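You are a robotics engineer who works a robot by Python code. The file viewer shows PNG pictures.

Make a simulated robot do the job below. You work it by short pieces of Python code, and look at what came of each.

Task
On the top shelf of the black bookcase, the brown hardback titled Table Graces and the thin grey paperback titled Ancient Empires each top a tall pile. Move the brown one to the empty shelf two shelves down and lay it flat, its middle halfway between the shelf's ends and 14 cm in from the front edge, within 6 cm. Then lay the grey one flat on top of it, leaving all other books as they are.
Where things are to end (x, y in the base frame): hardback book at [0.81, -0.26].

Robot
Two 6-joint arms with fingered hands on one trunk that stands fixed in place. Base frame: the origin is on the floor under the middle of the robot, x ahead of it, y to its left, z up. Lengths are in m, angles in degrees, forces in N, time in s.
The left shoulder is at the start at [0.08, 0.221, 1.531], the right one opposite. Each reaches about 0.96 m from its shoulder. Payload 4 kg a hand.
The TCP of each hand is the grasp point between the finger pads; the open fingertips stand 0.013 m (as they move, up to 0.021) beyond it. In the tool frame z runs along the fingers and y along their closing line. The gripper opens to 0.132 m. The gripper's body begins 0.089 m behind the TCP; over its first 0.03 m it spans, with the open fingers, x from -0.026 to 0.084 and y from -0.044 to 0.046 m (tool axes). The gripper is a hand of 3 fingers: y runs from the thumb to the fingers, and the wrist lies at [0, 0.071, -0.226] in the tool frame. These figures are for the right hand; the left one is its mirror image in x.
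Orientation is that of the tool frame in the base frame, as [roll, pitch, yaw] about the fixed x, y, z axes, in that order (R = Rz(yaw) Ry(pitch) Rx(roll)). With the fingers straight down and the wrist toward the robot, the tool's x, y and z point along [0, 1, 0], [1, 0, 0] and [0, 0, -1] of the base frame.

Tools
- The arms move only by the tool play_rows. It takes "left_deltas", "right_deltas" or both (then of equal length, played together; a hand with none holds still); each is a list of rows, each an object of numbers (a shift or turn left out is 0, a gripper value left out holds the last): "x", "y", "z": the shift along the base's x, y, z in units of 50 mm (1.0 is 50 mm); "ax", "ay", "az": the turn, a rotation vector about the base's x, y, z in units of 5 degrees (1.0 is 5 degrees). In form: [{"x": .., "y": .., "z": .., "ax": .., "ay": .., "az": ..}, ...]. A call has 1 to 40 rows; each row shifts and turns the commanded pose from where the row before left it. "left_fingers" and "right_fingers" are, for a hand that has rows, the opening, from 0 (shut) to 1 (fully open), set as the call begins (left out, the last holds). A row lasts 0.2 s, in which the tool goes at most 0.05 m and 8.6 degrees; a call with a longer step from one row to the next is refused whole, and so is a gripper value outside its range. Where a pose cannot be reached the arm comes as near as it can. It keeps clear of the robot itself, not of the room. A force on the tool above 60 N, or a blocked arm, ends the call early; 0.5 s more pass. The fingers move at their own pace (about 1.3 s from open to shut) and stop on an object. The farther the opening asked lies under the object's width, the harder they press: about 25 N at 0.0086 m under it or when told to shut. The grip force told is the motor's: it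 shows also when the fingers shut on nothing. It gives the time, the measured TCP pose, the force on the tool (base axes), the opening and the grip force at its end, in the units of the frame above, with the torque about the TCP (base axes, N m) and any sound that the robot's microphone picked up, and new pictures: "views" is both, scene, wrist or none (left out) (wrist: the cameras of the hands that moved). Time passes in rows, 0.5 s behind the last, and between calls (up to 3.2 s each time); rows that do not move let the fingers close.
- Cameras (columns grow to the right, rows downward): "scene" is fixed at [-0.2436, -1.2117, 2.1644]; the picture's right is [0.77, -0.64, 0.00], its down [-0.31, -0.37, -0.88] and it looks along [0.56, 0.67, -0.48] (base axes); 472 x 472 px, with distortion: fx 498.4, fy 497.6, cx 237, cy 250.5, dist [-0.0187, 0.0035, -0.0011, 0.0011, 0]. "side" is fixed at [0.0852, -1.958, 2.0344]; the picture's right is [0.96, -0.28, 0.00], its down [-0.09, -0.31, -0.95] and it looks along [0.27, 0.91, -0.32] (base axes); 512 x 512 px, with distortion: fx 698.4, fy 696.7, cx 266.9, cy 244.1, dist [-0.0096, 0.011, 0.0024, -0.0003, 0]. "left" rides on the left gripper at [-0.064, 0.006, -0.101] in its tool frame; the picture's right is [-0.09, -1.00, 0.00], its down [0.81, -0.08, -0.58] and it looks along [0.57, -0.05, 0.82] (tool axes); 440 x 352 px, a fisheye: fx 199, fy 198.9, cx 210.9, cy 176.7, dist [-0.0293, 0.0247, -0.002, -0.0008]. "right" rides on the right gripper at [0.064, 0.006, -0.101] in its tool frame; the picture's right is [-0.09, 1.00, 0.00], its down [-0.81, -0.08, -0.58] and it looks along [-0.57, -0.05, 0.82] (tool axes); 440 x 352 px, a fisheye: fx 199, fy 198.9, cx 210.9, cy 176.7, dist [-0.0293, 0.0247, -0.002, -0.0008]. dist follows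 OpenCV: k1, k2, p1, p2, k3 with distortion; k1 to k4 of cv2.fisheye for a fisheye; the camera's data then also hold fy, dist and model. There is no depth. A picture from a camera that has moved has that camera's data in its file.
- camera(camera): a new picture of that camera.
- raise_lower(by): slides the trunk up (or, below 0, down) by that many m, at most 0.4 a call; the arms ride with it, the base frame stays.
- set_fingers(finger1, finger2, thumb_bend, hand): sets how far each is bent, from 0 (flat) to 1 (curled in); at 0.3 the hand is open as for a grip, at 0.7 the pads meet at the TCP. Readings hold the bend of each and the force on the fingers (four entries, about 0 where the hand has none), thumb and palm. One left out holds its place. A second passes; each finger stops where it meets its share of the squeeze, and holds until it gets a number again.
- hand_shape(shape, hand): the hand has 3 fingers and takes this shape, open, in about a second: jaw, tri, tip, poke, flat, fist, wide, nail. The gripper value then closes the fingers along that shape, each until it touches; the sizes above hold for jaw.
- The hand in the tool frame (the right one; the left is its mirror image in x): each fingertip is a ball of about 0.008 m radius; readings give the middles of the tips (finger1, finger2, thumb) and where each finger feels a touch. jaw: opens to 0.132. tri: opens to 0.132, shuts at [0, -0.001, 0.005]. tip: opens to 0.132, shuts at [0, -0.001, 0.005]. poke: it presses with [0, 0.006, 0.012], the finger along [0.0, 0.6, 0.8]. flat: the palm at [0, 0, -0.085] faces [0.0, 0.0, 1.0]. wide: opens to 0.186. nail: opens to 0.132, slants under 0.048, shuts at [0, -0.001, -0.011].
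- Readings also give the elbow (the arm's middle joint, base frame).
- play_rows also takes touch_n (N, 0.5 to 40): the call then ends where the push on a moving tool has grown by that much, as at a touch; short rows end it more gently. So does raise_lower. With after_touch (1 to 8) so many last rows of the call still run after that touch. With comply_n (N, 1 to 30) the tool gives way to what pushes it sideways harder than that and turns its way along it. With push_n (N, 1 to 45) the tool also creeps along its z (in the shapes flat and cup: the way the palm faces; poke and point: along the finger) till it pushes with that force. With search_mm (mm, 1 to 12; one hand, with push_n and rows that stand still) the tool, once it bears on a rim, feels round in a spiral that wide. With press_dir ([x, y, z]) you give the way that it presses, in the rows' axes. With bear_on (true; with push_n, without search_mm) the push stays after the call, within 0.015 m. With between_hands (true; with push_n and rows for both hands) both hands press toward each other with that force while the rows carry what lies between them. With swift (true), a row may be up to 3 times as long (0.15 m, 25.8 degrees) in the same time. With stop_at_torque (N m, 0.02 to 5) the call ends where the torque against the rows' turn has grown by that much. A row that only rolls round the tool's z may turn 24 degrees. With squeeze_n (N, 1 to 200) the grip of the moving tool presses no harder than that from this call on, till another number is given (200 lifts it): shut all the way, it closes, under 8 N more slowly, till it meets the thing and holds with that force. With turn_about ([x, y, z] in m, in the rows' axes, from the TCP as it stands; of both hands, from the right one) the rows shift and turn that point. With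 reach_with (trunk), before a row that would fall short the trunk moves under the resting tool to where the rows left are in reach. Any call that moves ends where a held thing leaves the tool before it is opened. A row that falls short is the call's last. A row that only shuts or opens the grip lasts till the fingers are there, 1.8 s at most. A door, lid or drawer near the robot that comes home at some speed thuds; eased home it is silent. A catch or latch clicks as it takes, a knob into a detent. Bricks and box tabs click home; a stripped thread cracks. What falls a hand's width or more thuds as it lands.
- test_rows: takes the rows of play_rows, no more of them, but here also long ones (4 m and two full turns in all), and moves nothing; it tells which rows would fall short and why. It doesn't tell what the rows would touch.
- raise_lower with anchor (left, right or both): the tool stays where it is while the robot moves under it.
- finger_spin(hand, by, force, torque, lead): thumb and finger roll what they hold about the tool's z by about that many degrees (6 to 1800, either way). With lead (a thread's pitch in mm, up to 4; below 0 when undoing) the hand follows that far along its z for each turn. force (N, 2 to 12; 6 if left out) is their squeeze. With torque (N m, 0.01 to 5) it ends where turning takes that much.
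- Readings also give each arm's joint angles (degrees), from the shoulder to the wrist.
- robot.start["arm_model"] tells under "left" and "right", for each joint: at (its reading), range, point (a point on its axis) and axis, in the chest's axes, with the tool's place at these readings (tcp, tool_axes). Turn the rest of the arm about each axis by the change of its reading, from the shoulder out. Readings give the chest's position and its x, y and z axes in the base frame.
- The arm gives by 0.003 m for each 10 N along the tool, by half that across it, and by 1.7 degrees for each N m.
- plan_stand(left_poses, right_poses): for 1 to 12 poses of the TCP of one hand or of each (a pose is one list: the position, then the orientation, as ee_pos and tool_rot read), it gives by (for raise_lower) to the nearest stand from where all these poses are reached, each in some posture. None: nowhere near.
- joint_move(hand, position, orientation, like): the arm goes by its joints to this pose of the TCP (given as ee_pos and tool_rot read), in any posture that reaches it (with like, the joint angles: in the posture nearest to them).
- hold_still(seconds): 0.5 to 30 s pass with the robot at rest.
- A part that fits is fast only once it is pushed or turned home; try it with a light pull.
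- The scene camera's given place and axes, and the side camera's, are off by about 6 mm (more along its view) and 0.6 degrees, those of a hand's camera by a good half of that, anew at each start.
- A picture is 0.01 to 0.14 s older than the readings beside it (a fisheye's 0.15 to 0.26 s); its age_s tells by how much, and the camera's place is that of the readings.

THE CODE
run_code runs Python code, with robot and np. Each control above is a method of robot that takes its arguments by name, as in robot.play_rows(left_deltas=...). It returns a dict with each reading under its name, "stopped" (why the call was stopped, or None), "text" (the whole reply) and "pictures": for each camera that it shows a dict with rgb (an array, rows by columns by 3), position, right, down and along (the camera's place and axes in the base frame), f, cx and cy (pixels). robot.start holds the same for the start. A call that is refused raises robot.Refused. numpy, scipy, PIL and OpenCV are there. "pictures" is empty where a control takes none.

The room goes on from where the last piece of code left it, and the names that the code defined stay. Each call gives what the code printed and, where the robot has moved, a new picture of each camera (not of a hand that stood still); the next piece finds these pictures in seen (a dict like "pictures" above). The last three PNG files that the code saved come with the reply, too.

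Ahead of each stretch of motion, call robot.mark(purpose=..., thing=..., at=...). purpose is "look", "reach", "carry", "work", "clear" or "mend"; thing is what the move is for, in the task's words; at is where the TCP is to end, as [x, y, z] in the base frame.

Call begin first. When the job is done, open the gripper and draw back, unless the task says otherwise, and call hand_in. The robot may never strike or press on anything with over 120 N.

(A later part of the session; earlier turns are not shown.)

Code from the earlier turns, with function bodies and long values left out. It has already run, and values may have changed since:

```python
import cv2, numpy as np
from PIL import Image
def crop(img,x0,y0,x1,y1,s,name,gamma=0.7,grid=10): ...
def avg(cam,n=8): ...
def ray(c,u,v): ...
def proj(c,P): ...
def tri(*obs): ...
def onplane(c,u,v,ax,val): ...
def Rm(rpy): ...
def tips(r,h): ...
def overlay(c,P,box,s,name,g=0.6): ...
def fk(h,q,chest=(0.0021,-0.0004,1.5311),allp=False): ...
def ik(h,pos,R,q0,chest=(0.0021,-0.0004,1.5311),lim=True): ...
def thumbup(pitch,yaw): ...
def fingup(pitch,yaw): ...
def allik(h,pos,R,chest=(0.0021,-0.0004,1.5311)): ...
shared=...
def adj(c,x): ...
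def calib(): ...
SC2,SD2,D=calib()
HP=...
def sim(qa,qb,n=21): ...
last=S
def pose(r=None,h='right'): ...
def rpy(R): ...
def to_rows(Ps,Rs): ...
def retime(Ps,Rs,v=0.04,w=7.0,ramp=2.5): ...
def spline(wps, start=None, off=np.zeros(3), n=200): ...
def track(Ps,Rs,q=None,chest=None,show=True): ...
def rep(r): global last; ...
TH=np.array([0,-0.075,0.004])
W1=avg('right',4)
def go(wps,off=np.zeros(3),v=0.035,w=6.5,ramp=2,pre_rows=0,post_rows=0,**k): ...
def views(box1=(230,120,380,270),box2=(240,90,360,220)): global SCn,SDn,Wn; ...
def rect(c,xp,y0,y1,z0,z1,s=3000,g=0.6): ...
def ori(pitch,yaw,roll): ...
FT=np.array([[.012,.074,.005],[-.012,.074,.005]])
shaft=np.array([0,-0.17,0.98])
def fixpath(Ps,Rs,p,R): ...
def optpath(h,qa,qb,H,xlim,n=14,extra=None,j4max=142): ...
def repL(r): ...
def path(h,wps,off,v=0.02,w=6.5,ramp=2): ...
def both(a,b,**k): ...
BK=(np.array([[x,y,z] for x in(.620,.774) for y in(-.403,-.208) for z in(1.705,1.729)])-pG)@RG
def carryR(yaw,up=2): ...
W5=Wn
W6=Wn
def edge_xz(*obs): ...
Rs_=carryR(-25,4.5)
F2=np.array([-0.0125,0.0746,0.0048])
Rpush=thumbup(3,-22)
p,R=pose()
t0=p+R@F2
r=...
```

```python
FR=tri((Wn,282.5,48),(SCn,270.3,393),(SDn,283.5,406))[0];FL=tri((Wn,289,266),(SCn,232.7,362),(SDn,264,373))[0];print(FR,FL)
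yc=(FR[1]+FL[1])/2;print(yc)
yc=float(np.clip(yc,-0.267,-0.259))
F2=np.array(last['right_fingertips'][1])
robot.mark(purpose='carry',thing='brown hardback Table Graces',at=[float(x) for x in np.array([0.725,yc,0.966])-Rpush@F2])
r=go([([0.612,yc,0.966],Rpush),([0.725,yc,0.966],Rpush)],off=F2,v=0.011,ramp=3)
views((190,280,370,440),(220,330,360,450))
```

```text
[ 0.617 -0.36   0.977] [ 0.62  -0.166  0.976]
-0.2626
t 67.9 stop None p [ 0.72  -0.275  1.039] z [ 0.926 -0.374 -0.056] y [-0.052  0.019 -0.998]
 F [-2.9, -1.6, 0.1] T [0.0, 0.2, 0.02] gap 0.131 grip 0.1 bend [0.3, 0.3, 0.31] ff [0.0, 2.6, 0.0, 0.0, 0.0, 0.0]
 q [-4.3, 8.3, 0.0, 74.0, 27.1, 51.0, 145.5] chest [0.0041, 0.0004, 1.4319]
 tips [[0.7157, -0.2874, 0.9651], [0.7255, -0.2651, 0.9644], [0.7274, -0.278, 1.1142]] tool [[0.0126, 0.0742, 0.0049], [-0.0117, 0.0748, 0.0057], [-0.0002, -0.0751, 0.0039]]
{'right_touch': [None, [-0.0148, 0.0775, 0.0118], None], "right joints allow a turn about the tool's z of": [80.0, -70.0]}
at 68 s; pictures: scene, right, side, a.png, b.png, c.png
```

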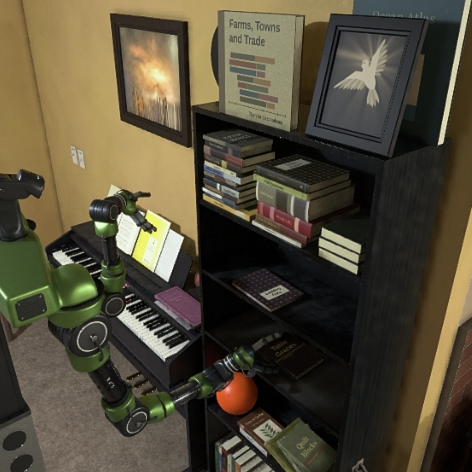

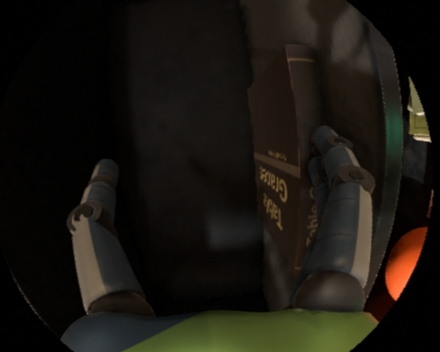

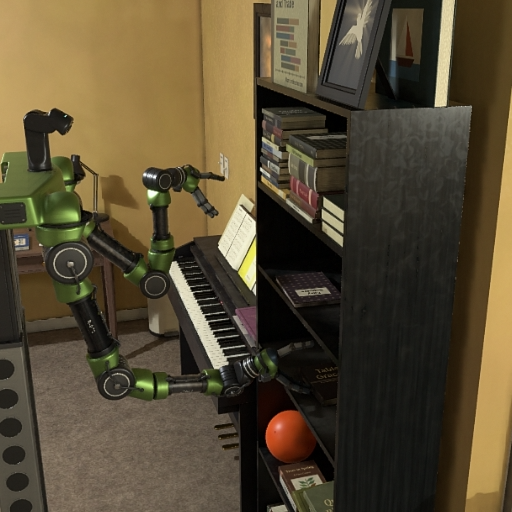

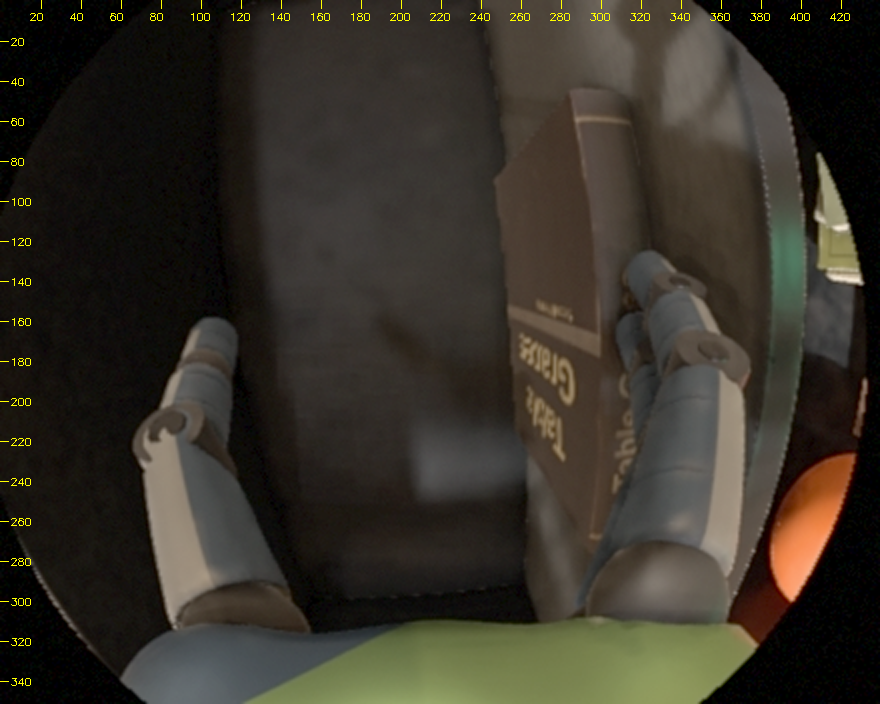

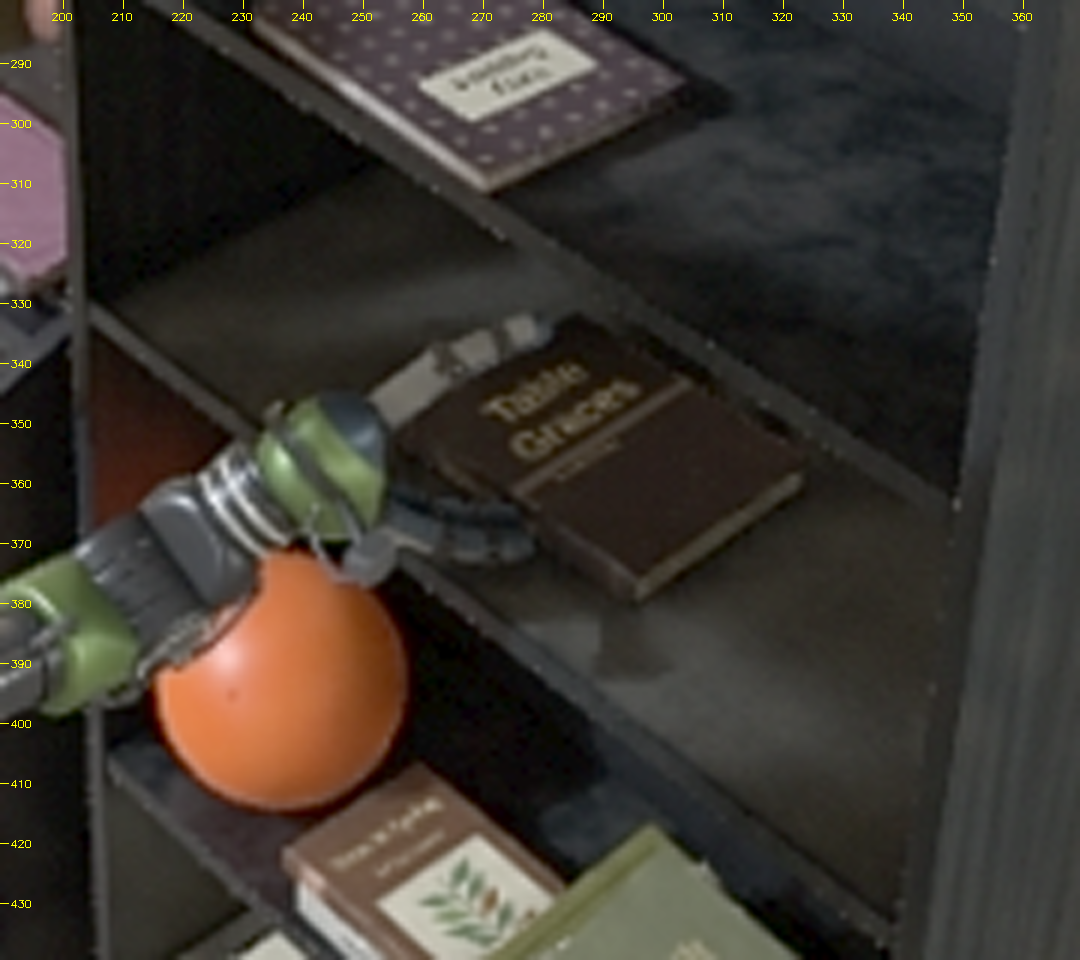

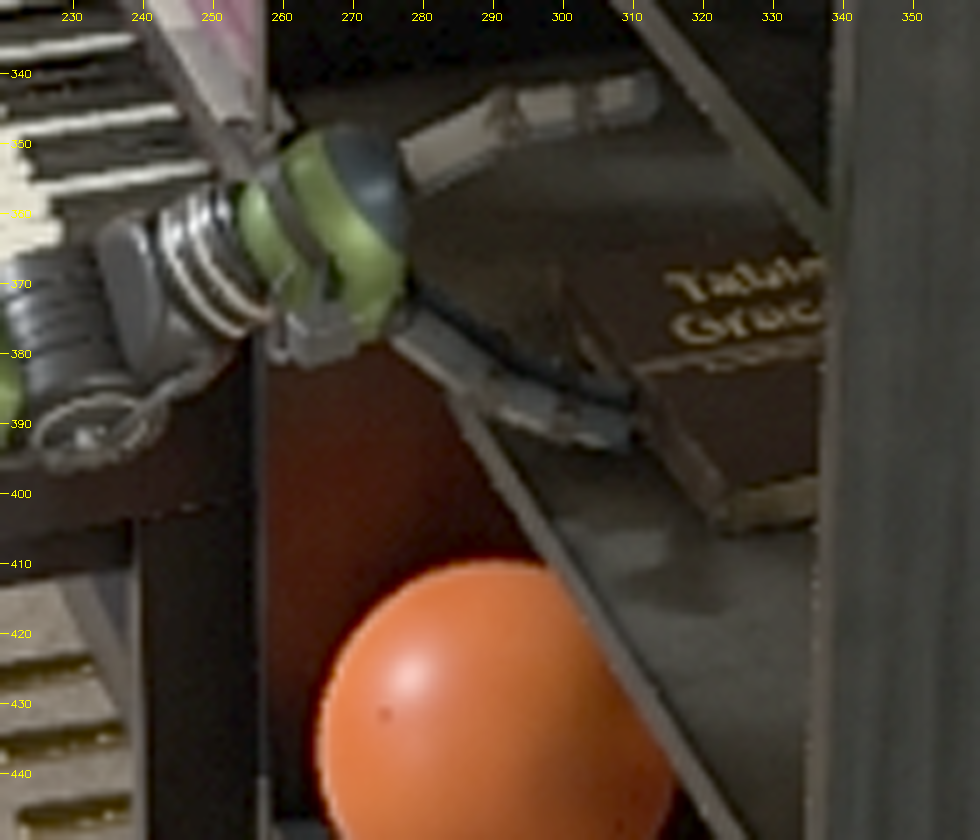

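```python
zt=0.9755
C=[onplane(SC2,295.5,376.5,2,zt),onplane(SC2,324.5,356.5,2,zt),onplane(SC2,285.5,331,2,zt)]
print('scene',C,'centre',(C[0]+C[2])/2)
Cw=[onplane(Wn,284.5,44,2,zt),onplane(Wn,247.5,89,2,zt),onplane(Wn,294,274,2,zt)];print('wrist',Cw,'centre',(Cw[1]+Cw[2])/2)
ch=tuple(last['chest position']);qg=np.array([-18,65,0,117,151,88,29.])
for ro,pi,ya in((35,28,8),(45,28,12),(55,28,14),(45,22,14)):
    R=ori(pi,ya,ro);s=R@shaft;print(ro,pi,ya,'shaft',np.degrees(np.arctan2(s[1],s[0])).round(),np.degrees(np.arcsin(-s[2])).round())
    for tip in([0.645,-0.155,1.745],[0.713,-0.146,1.738],[0.705,-0.125,1.738],[0.63,-0.118,1.738]):
        p=np.array(tip)-R@TH;q,e=ik('right',p,R,qg,ch);print('   ',q.round(0),round(e,2),'ft',(p+FT@R.T).round(3).tolist())
for ya in(-30,-38): print(ik('right',np.array([0.65,-0.05,1.733]),thumbup(0,ya),[-36,55,0,109,105,44,20],ch))
for pi in(0,15,32): print(ik('right',np.array([0.715,-0.29,0.99]),thumbup(pi,-15),[-4,8,0,74,27,51,145],ch))
```

```text
scene [array([ 0.736, -0.359,  0.976]), array([ 0.89 , -0.354,  0.976]), array([ 0.889, -0.158,  0.976])] centre [ 0.812 -0.258  0.976]
wrist [array([ 0.736, -0.361,  0.976]), array([ 0.886, -0.355,  0.976]), array([ 0.729, -0.169,  0.976])] centre [ 0.807 -0.262  0.976]
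35 28 8 shaft 2.0 20.0
    [-21.  81.   0. 116. 145.  97.  21.] 0.0 ft [[0.575, -0.088, 1.631], [0.579, -0.068, 1.643]]
    [-18.  79.   0. 106. 148.  88.  28.] 0.0 ft [[0.643, -0.079, 1.624], [0.647, -0.059, 1.636]]
    [-22.  79.   0. 106. 145.  88.  28.] 0.0 ft [[0.635, -0.058, 1.624], [0.639, -0.038, 1.636]]
    [-28.  79.   0. 117. 138.  96.  20.] 0.0 ft [[0.56, -0.051, 1.624], [0.564, -0.031, 1.636]]
45 28 12 shaft 5.0 21.0
    [-21.  83.   0. 113. 143. 101.  29.] 0.0 ft [[0.573, -0.071, 1.644], [0.578, -0.053, 1.659]]
    [-19.  81.   0. 104. 146.  92.  36.] 0.0 ft [[0.641, -0.062, 1.637], [0.646, -0.044, 1.652]]
    [-22.  81.   0. 104. 143.  92.  36.] 0.0 ft [[0.633, -0.041, 1.637], [0.638, -0.023, 1.652]]
    [-28.  82.   0. 114. 136.  99.  28.] 0.0 ft [[0.558, -0.034, 1.637], [0.563, -0.016, 1.652]]
55 28 14 shaft 5.0 22.0
    [-22.  85.   0. 110. 139. 104.  36.] 0.0 ft [[0.575, -0.054, 1.66], [0.58, -0.038, 1.678]]
    [-20.  84.   0. 100. 142.  95.  44.] 0.0 ft [[0.643, -0.045, 1.653], [0.648, -0.029, 1.671]]
    [-23.  84.   0. 100. 139.  95.  44.] 0.0 ft [[0.635, -0.024, 1.653], [0.64, -0.008, 1.671]]
    [-29.  84.   0. 111. 132. 102.  35.] 0.0 ft [[0.56, -0.017, 1.653], [0.565, -0.001, 1.671]]
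45 22 14 shaft 7.0 15.0
    [-20.  79.   0. 118. 147.  96.  32.] 0.0 ft [[0.581, -0.071, 1.639], [0.583, -0.053, 1.655]]
    [-17.  77.   0. 108. 150.  87.  39.] 0.0 ft [[0.649, -0.062, 1.632], [0.651, -0.044, 1.648]]
    [-21.  77.   0. 109. 146.  87.  38.] 0.0 ft [[0.641, -0.041, 1.632], [0.643, -0.023, 1.648]]
    [-27.  78.   0. 119. 140.  95.  31.] 0.0 ft [[0.566, -0.034, 1.632], [0.568, -0.016, 1.648]]
(array([-37.185,  69.098,   0.   ,  99.505, 103.162,  46.531,  14.469]), np.float64(4.953905836652045e-14))
(array([-38.352,  70.668,   0.   ,  93.083,  89.602,  48.163,  21.323]), np.float64(2.3552928370553146e-14))
(array([  1.543,  10.558,   0.   ,  59.57 ,  11.764,  61.074, 165.508]), np.float64(1.2546888422080841e-14))
(array([  1.192,   5.   ,   0.   ,  77.447,  22.097,  35.127, 155.707]), np.float64(4.9631772054353395e-14))
(array([  1.433,   4.613,   0.   ,  89.622,  74.142,  13.974, 104.398]), np.float64(5.926881255473744e-14))
at 68 s; pictures: none, as the robot has not moved
```

```python
Rg=ori(28,11,40);THr=np.array(last['right_fingertips'][2])
pg=np.array([0.640,-0.157,1.742])-Rg@THr
qG,e=ik('right',pg,Rg,qg,ch)
p,R=pose();q=np.array(last['right_joint angles'])
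pa=p+[-0.10,0,0.025];qa,e=ik('right',pa,R,q,ch)
def ex(p,R,P): return []
QsR=optpath('right',qa,qG,HP,0.63,n=10,j4max=141)
F=[fk('right',q_,ch) for q_ in QsR]
seg=spline([(p+[-0.04,0,0.004],R),(pa,R)],n=30)
Pa,Ra=fixpath([f[0] for f in F],[f[1] for f in F],pa,R)
Pall=np.vstack([seg[0],Pa[1:]]);Rall=np.concatenate([seg[1],Ra[1:]])
Ps,Rs=retime(Pall,Rall,v=0.036,ramp=3)
Ps[1:-1]=0.5*Ps[1:-1]+0.25*(Ps[:-2]+Ps[2:])
_=track(Ps,Rs)
rows=to_rows(Ps,Rs);t=robot.test_rows(right_deltas=rows)['text'];print(len(rows),t)
```

```text
[ 0.72  -0.275  1.039] [ -4.   8.   0.  73.  27.  51. 146.] 0.0 xmax 0.738
[ 0.711 -0.275  1.04 ] [ -4.   7.   0.  75.  27.  51. 145.] 0.0 xmax 0.73
[ 0.694 -0.275  1.042] [ -4.   4.   0.  79.  28.  50. 145.] 0.0 xmax 0.712
[ 0.667 -0.275  1.047] [ -5.  -0.   0.  85.  29.  49. 143.] 0.0 xmax 0.685
[ 0.638 -0.274  1.061] [ -5.  -5.   0.  92.  30.  47. 141.] 0.0 xmax 0.657
[ 0.62  -0.271  1.085] [ -7.  -7.   0.  97.  33.  48. 135.] 0.0 xmax 0.638
[ 0.611 -0.266  1.117] [-10.  -7.   0. 100.  37.  52. 127.] 0.0 xmax 0.632
[ 0.606 -0.26   1.151] [-14.  -5.   0. 102.  41.  56. 119.] 0.0 xmax 0.632
[ 0.601 -0.254  1.185] [-17.  -2.   0. 105.  45.  59. 111.] 0.0 xmax 0.632
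[ 0.597 -0.247  1.219] [-20.   1.   0. 107.  49.  63. 103.] 0.0 xmax 0.632
[ 0.593 -0.24   1.253] [-22.   5.   0. 110.  54.  66.  96.] 0.0 xmax 0.632
[ 0.591 -0.233  1.287] [-24.  10.   0. 113.  58.  69.  89.] 0.0 xmax 0.632
[ 0.589 -0.226  1.32 ] [-26.  15.   0. 115.  63.  72.  82.] 0.0 xmax 0.632
[ 0.588 -0.218  1.352] [-28.  21.   0. 117.  68.  75.  76.] 0.0 xmax 0.632
[ 0.588 -0.211  1.383] [-29.  27.   0. 119.  73.  78.  71.] 0.0 xmax 0.632
[ 0.588 -0.203  1.413] [-29.  33.   0. 121.  78.  80.  65.] 0.0 xmax 0.63
[ 0.589 -0.195  1.444] [-30.  39.   0. 123.  84.  83.  60.] 0.0 xmax 0.628
[ 0.59  -0.186  1.476] [-30.  45.   0. 124.  90.  85.  55.] 0.0 xmax 0.623
[ 0.591 -0.176  1.509] [-29.  51.   0. 125.  97.  88.  50.] 0.0 xmax 0.617
[ 0.592 -0.166  1.543] [-28.  57.   0. 126. 104.  91.  45.] 0.0 xmax 0.61
[ 0.594 -0.156  1.575] [-27.  62.   0. 125. 112.  93.  41.] 0.0 xmax 0.612
[ 0.595 -0.146  1.606] [-26.  67.   0. 125. 120.  95.  37.] 0.0 xmax 0.622
[ 0.596 -0.137  1.634] [-24.  72.   0. 123. 127.  97.  33.] 0.0 xmax 0.631
[ 0.598 -0.128  1.659] [-23.  76.   0. 121. 135.  99.  29.] 0.0 xmax 0.638
[ 0.599 -0.122  1.677] [-21.  79.   0. 119. 141. 100.  27.] 0.0 xmax 0.645
[ 0.6   -0.118  1.688] [-20.  80.   0. 117. 145. 100.  25.] 0.0 xmax 0.648
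[ 0.601 -0.116  1.693] [-20.  81.   0. 116. 146. 100.  25.] 0.0 xmax 0.649
26 every row is in reach
right fingertips at the last pose, as now bent (base frame): [[0.569, -0.081, 1.635], [0.573, -0.062, 1.648], [0.64, -0.156, 1.743]]
at 68 s; pictures: scene, side
```

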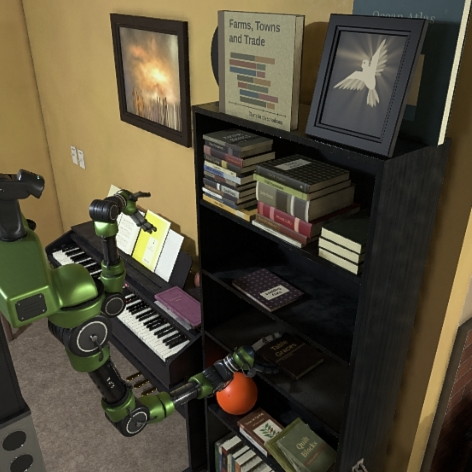

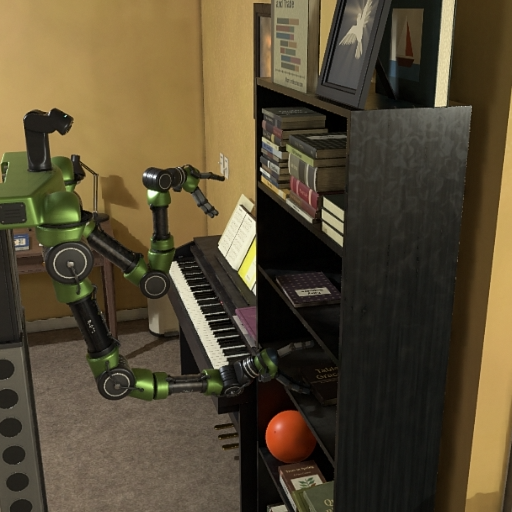

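```python
robot.mark(purpose='reach',thing='grey paperback Ancient Empires',at=[float(x) for x in pg])
r=robot.play_rows(right_deltas=rows);rep(r)
views((170,100,300,220),(220,70,350,190));W7=Wn
Image.fromarray(rect(Wn,0.677,0.10,-0.22,1.77,1.66,3200)).save('c.png')
```

```text
t 74.2 stop None p [ 0.6   -0.115  1.693] z [ 0.869  0.168 -0.466] y [-0.472  0.564 -0.678]
 F [-0.3, 0.6, -0.2] T [-0.03, 0.0, -0.01] gap 0.131 grip 0.1 bend [0.3, 0.3, 0.31] ff [0.0, 0.0, 0.0, 0.0, 0.1, 0.1]
 q [-20.5, 81.8, 0.0, 116.4, 145.5, 100.4, 24.7] chest [0.0043, 0.0005, 1.4314]
 tips [[0.5674, -0.0823, 1.6337], [0.5719, -0.0629, 1.648], [0.639, -0.1563, 1.7426]] tool [[0.0126, 0.0742, 0.0049], [-0.0119, 0.0733, 0.0054], [-0.0002, -0.0751, 0.0039]]
{"right joints allow a turn about the tool's z of": [40.0, -20.0]}
at 74 s; pictures: scene, right, side, a.png, b.png, c.png
```

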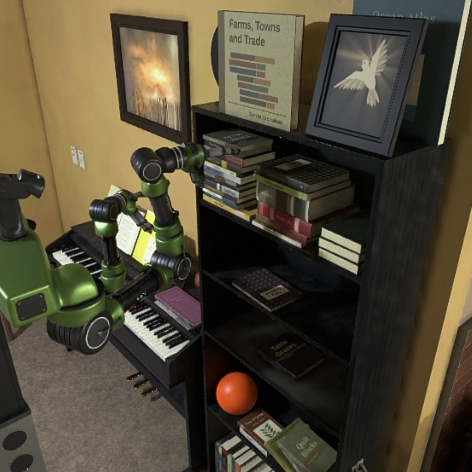

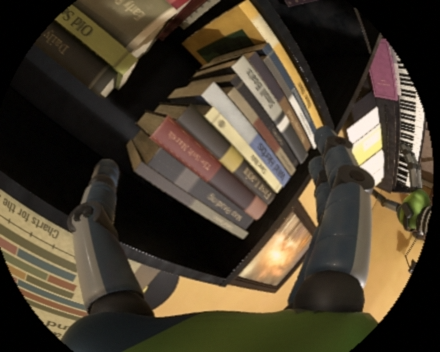

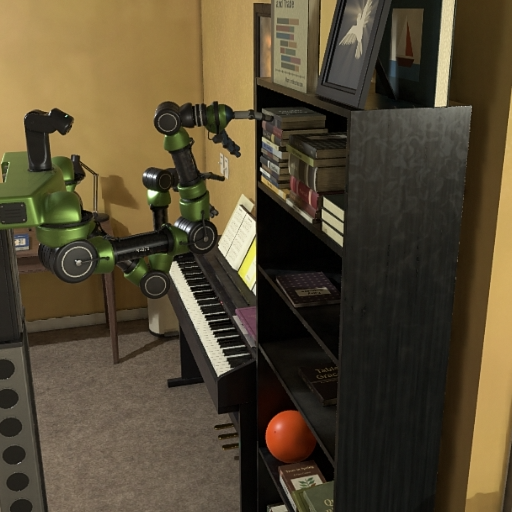

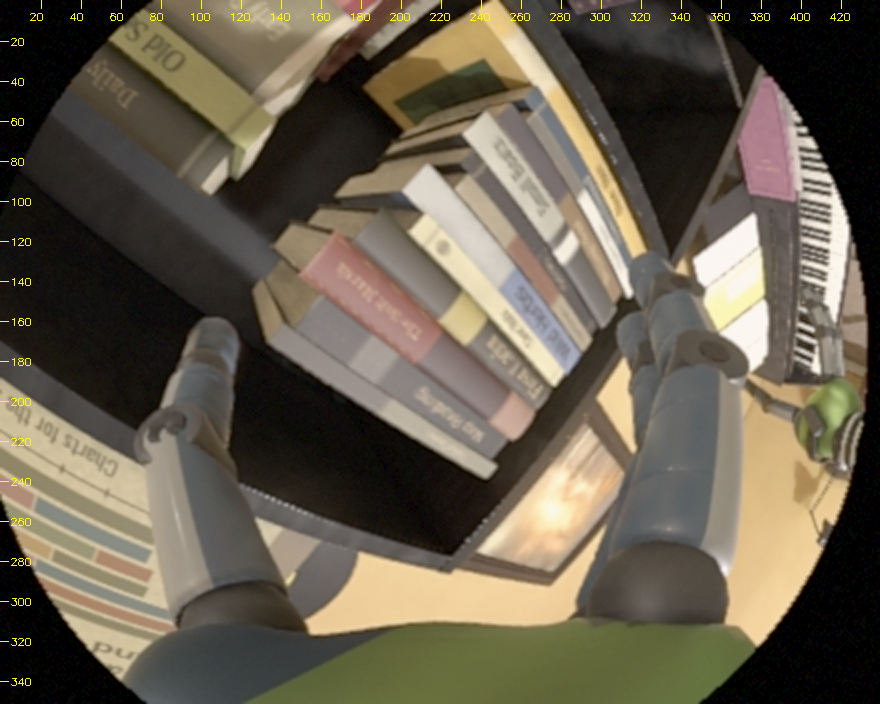

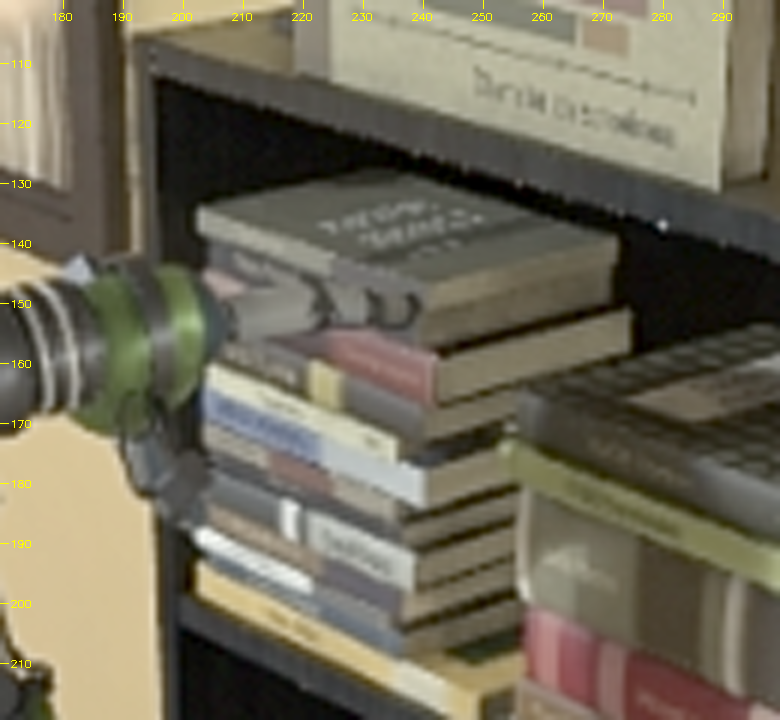

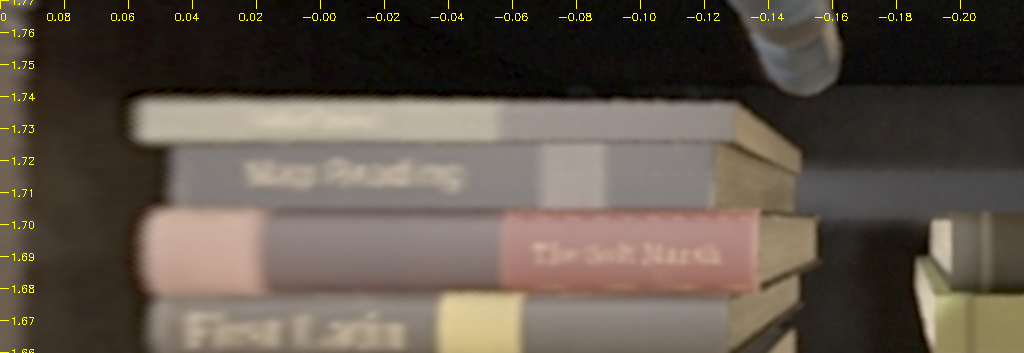

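```python
crop(W7['rgb'],115,125,335,300,5,'a.png',0.45,10)
for n,uv in[('grey FR top',(132.5,171)),('grey FR bot',(141.5,160)),('grey FL top',(243,239)),('grey BR top',(126,143)),('case TL',(224,277))]:
    print(n,D[n],proj(W7,D[n]),tri((W7,*uv),(SC2,*shared[n][0]),(SD2,*shared[n][1])))
print(tri((W7,132.5,171),(W1,184,283)),tri((W7,126,143),(W1,157.5,251)))
```

```text
grey FR top [ 0.677 -0.136  1.741] [[125.472 169.665]] (array([ 0.68 , -0.13 ,  1.739]), [0.0008, 0.002, 0.0019])
grey FR bot [ 0.677 -0.136  1.728] [[134.434 158.13 ]] (array([ 0.681, -0.129,  1.726]), [0.0008, 0.002, 0.0016])
grey FL top [0.678 0.051 1.74 ] [[240.055 238.12 ]] (array([0.679, 0.057, 1.739]), [0.0021, 0.002, 0.0003])
grey BR top [ 0.808 -0.133  1.74 ] [[122.756 143.075]] (array([ 0.811, -0.129,  1.738]), [0.0011, 0.0009, 0.0014])
case TL [0.669 0.072 1.807] [[222.2   276.854]] (array([0.67 , 0.075, 1.806]), [0.0011, 0.001, 0.0002])
(array([ 0.687, -0.126,  1.742]), [0.0015, 0.0015]) (array([ 0.804, -0.129,  1.738]), [0.0018, 0.0018])
at 74 s; pictures: a.png
```

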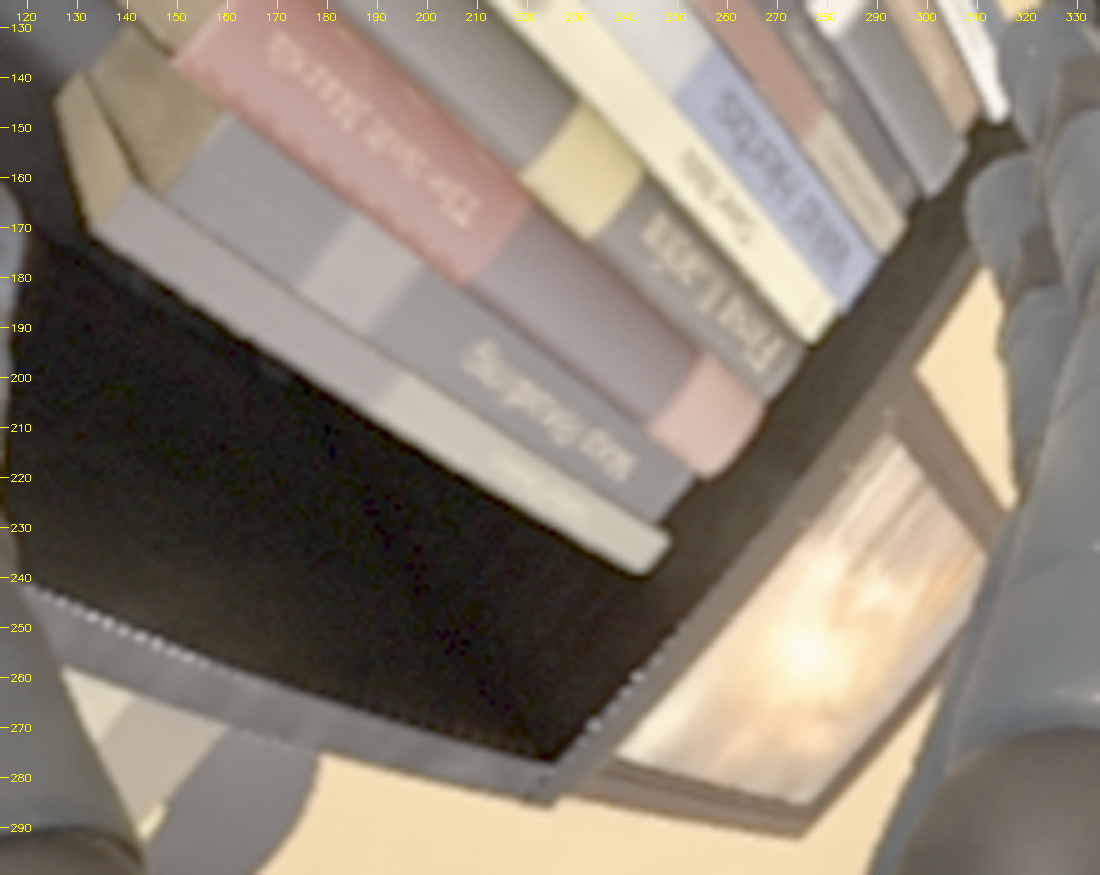

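```python
THr=np.array(last['right_fingertips'][2])
robot.mark(purpose='reach',thing='grey paperback Ancient Empires',at=[float(x) for x in np.array([0.716,-0.143,1.7365])-Rg@THr])
r=go([([0.685,-0.150,1.738],Rg),([0.716,-0.143,1.7365],Rg)],off=THr,v=0.016)
tr=tips(r,'right')[2]
if not r['stopped'] and r['right_finger forces'][4]<0.8 and abs(tr[2]-1.7365)<0.004:
    robot.mark(purpose='work',thing='grey paperback Ancient Empires',at=[float(x) for x in np.array([0.709,-0.119,1.7365])-Rg@THr])
    d=(np.array([0.708,-0.115,1.7365])-tr)/0.05/10
    r=robot.play_rows(right_deltas=[dict(x=float(d[0]),y=float(d[1]),z=float(d[2]))]*10,touch_n=4.5);rep(r)
views((170,100,300,220),(220,70,350,190))
```

```text
t 76.0 stop None p [ 0.676 -0.102  1.688] z [ 0.865  0.169 -0.473] y [-0.478  0.562 -0.675]
 F [-0.1, 0.4, -0.8] T [0.0, 0.03, 0.02] gap 0.131 grip 0.1 bend [0.3, 0.3, 0.31] ff [0.1, 0.1, 0.0, 0.0, 0.0, 0.1]
 q [-18.3, 80.0, 0.0, 105.5, 148.4, 90.4, 31.8] chest [0.0046, 0.0005, 1.4314]
 tips [[0.6432, -0.07, 1.6282], [0.6478, -0.0506, 1.6424], [0.7157, -0.1437, 1.7367]] tool [[0.0126, 0.0742, 0.0049], [-0.0119, 0.0733, 0.0054], [-0.0002, -0.0751, 0.0039]]
{"right joints allow a turn about the tool's z of": [50.0, -20.0]}
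t 78.6 stop None p [ 0.669 -0.073  1.687] z [ 0.867  0.169 -0.47 ] y [-0.475  0.566 -0.673]
 F [0.0, -1.9, 0.1] T [0.16, 0.06, -0.08] gap 0.1316 grip 0.1 bend [0.3, 0.3, 0.29] ff [0.0, 0.1, 0.0, 0.0, 2.7, 0.0]
 q [-22.9, 80.0, 0.0, 104.6, 143.6, 89.4, 32.2] chest [0.0049, 0.0004, 1.4315]
 tips [[0.6366, -0.0407, 1.6279], [0.6412, -0.0214, 1.6423], [0.709, -0.1154, 1.7371]] tool [[0.0126, 0.0742, 0.0049], [-0.0119, 0.0733, 0.0054], [-0.0005, -0.076, 0.0038]]
{'right_touch': [None, None, [-0.0058, -0.0631, -0.0145]], "right joints allow a turn about the tool's z of": [50.0, -20.0]}
at 79 s; pictures: scene, right, side, a.png, b.png, c.png
```

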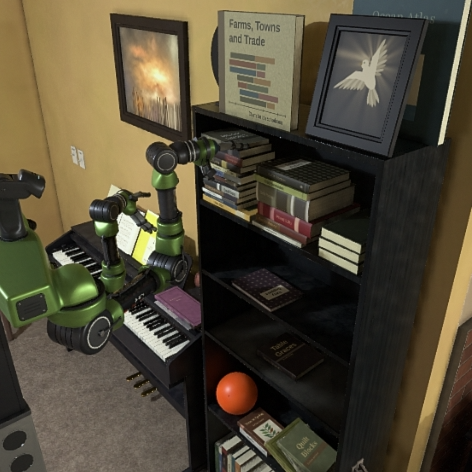

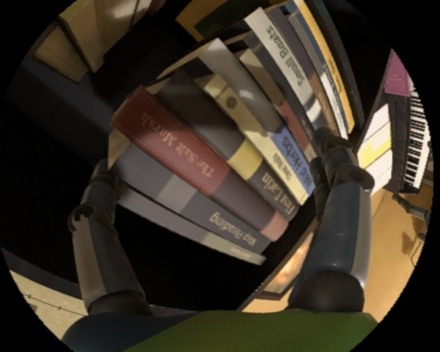

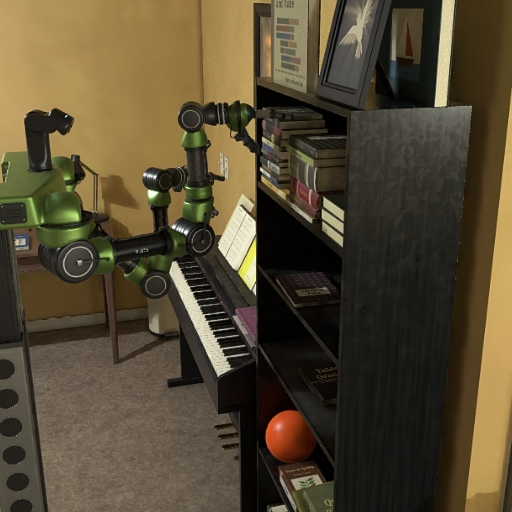

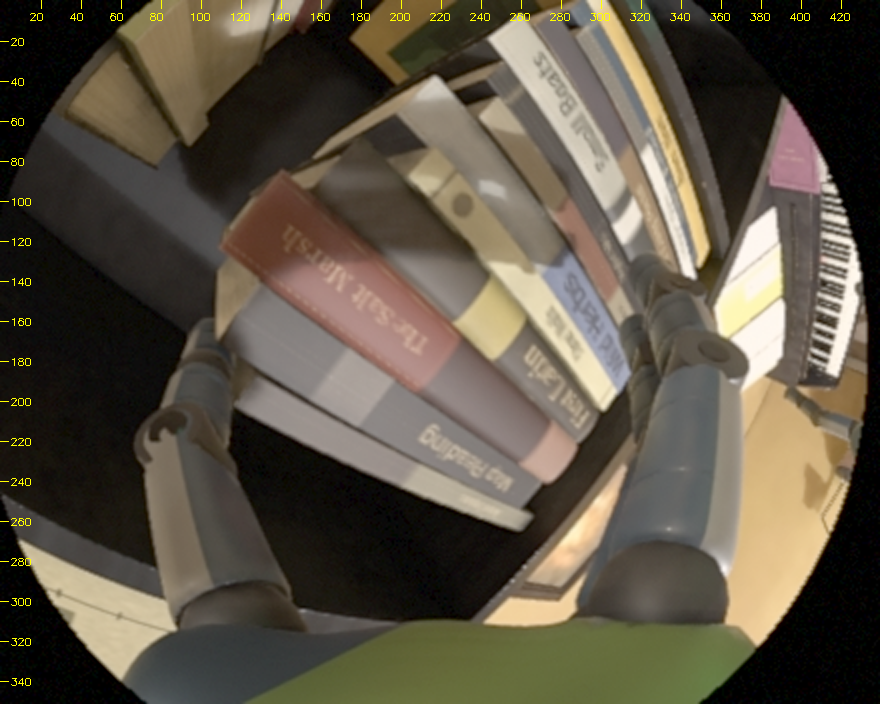

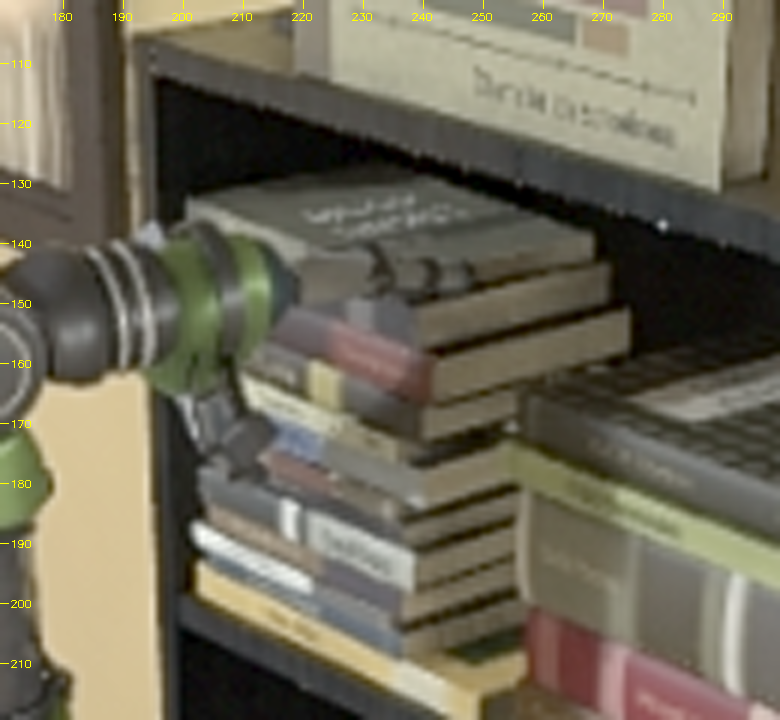

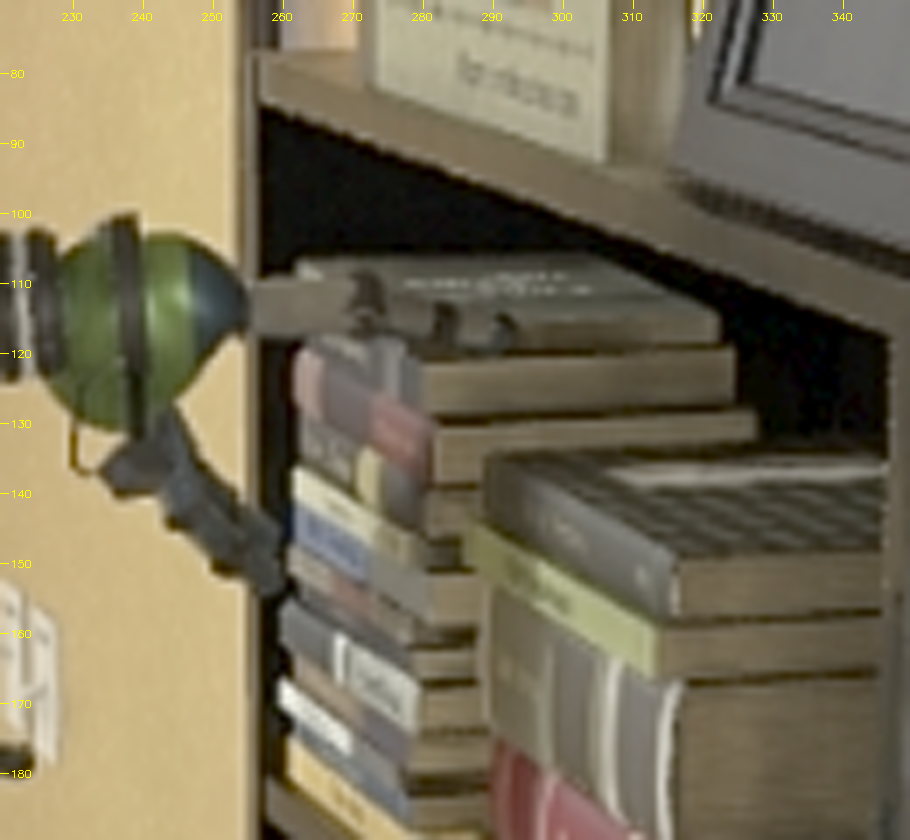

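```python
p,R=pose()
robot.mark(purpose='work',thing='grey paperback Ancient Empires',at=[float(p[0]-0.08),float(p[1]+0.004),float(p[2])])
r=robot.play_rows(right_deltas=[{'x':0.}]*3+[{'x':-a} for a in(0.03,0.07,0.1,0.11,0.11,0.11,0.08,0.04)],push_n=7,press_dir=[0,1,0],bear_on=True);rep(r)
views((170,100,300,220),(220,70,350,190))
```

```text
t 81.4 stop None p [ 0.636 -0.072  1.688] z [ 0.869  0.165 -0.466] y [-0.469  0.574 -0.671]
 F [0.2, -6.5, 1.1] T [0.29, -0.05, -0.29] gap 0.131 grip 0.1 bend [0.3, 0.3, 0.31] ff [0.0, 0.1, 0.0, 0.0, 6.3, 0.0]
 q [-25.5, 80.1, 0.0, 109.4, 140.5, 93.0, 29.3] chest [0.0062, -0.0013, 1.4312]
 tips [[0.6034, -0.0392, 1.6289], [0.6081, -0.02, 1.6434], [0.6743, -0.1148, 1.7367]] tool [[0.0126, 0.0742, 0.0049], [-0.0119, 0.0733, 0.0054], [-0.0001, -0.0749, 0.0038]]
{'right_still pressing with': 7, 'right_touch': [None, None, [-0.0055, -0.072, 0.0059]], "right joints allow a turn about the tool's z of": [50.0, -30.0]}
at 81 s; pictures: scene, right, side, a.png, b.png, c.png
```

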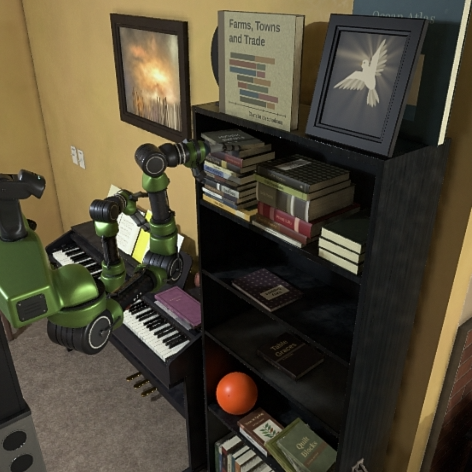

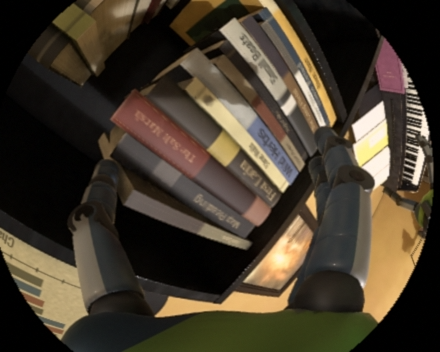

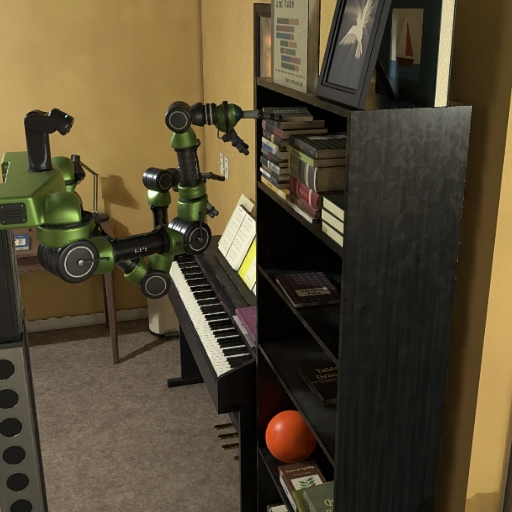

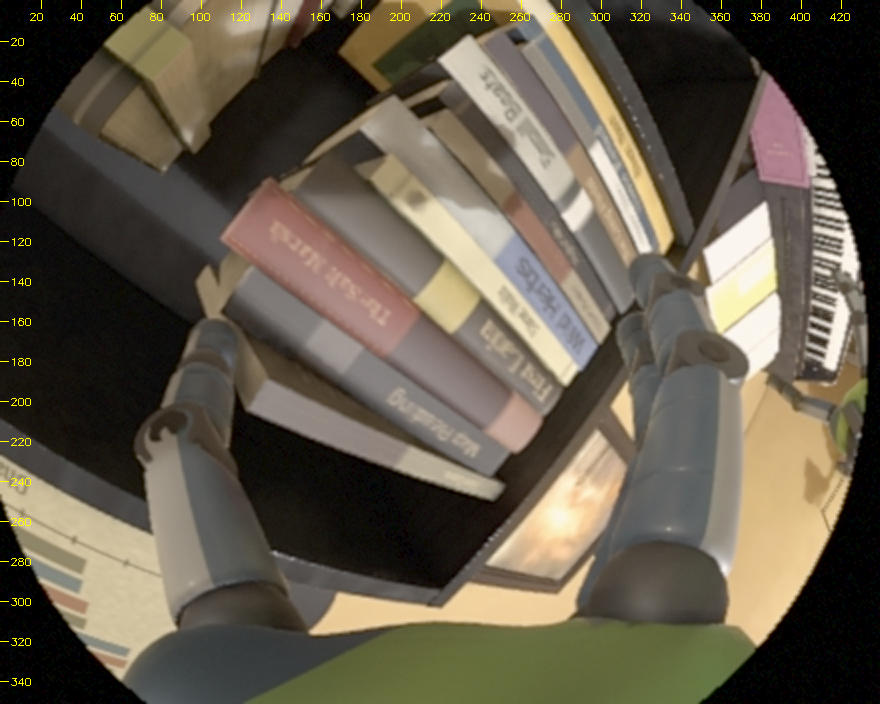

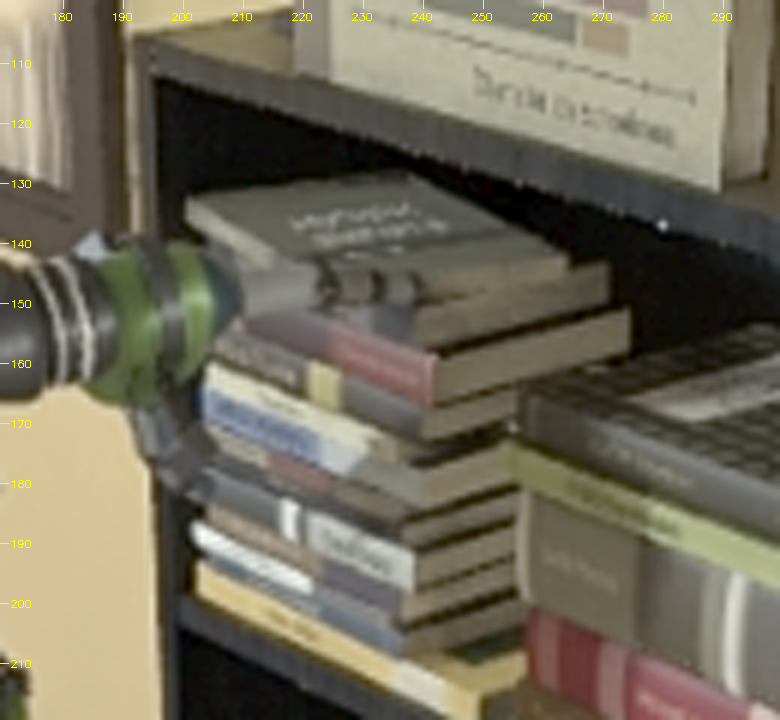

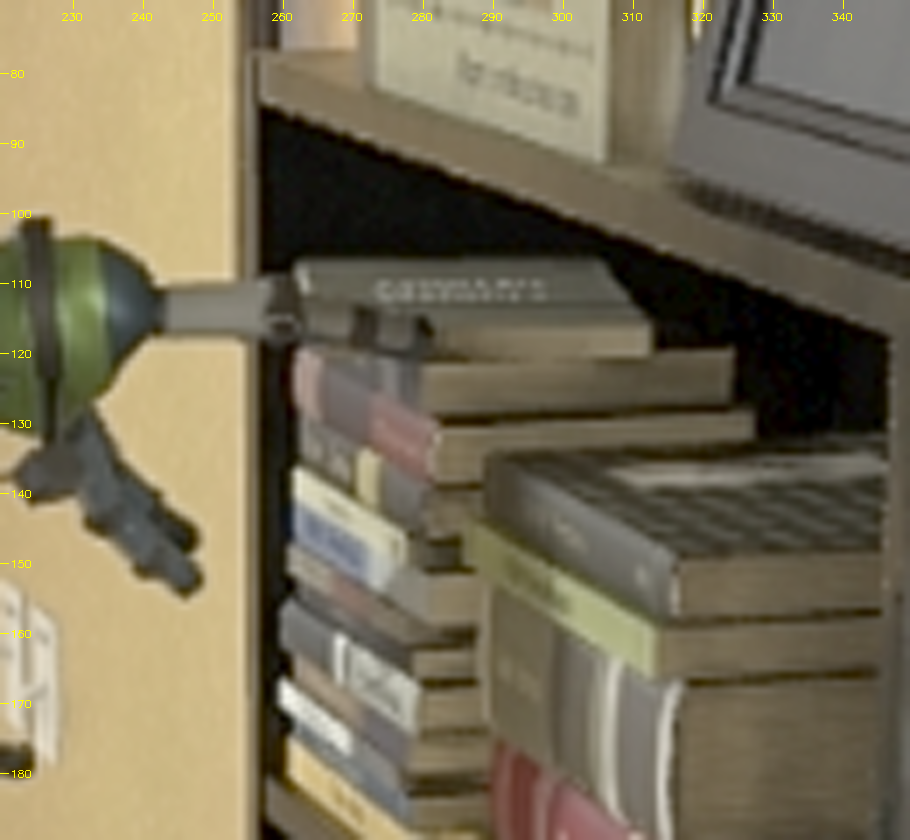

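```python
def greypose(FL,BR,FR=None,BL=None):
    FL=np.array(FL[:2]);BR=np.array(BR[:2]);d=BR-FL
    phi=np.degrees(np.arctan2(d[1],d[0])-np.arctan2(-0.187,0.131));print('diag',np.linalg.norm(d).round(4),'yaw',phi.round(1),'COM',(FL+BR)/2)
FLg=tri((Wn,247,249),(SCn,200.5,132.3),(SDn,261.5,106.5));BRg=tri((Wn,97.5,138),(SCn,264.5,142),(SDn,313,115.5));print(FLg,BRg)
greypose(FLg[0],BRg[0])
print('FR',onplane(Wn,122,205,2,1.739),'lower book FR/FL top',onplane(Wn,111,157,2,1.7255),onplane(Wn,244,237,2,1.7255),tri((Wn,111,157),(W7,147,163.5)),tri((Wn,110,118),(W7,149.5,138)))
```

```text
(array([0.686, 0.078, 1.738]), [0.0022, 0.0027, 0.002]) (array([ 0.772, -0.134,  1.737]), [0.0013, 0.0015, 0.0024])
diag 0.2286 yaw -12.8 COM [ 0.729 -0.028]
FR [ 0.646 -0.102  1.739] lower book FR/FL top [ 0.682 -0.119  1.726] [0.692 0.067 1.726] (array([ 0.694, -0.117,  1.728]), [0.0005, 0.0005]) (array([ 0.677, -0.136,  1.704]), [0.001, 0.001])
at 81 s; pictures: none, as the robot has not moved
```

```python
print('lower FR bot',tri((SCn,238.8,157),(SDn,280,129.5),(W7,160,147.5)))
r=robot.play_rows(right_deltas=[{'x':-a} for a in(0.04,0.08,0.11,0.12,0.12,0.12,0.11,0.09,0.05)],push_n=7,press_dir=[0,1,0],bear_on=True);rep(r)
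views((170,100,300,220),(220,70,350,190))
```

```text
lower FR bot (array([ 0.68 , -0.122,  1.705]), [0.0014, 0.002, 0.0014])
t 83.9 stop None p [ 0.596 -0.068  1.689] z [ 0.868  0.166 -0.469] y [-0.473  0.567 -0.674]
 F [-0.5, -2.4, -0.4] T [0.15, -0.02, -0.18] gap 0.131 grip 0.1 bend [0.3, 0.3, 0.3] ff [0.0, 0.0, 0.0, 0.1, 2.7, 0.1]
 q [-29.0, 80.7, 0.0, 114.7, 137.0, 97.0, 24.5] chest [0.0046, 0.0002, 1.4305]
 tips [[0.5631, -0.035, 1.6299], [0.5678, -0.0156, 1.6442], [0.6349, -0.1091, 1.7365]] tool [[0.0126, 0.0742, 0.0049], [-0.0119, 0.0733, 0.0054], [0.0005, -0.0737, 0.0049]]
{'right_still pressing with': 7, 'right_touch': [None, None, [-0.006, -0.0712, 0.0087]], "right joints allow a turn about the tool's z of": [50.0, -30.0]}
at 84 s; pictures: scene, right, side, a.png, b.png, c.png
```

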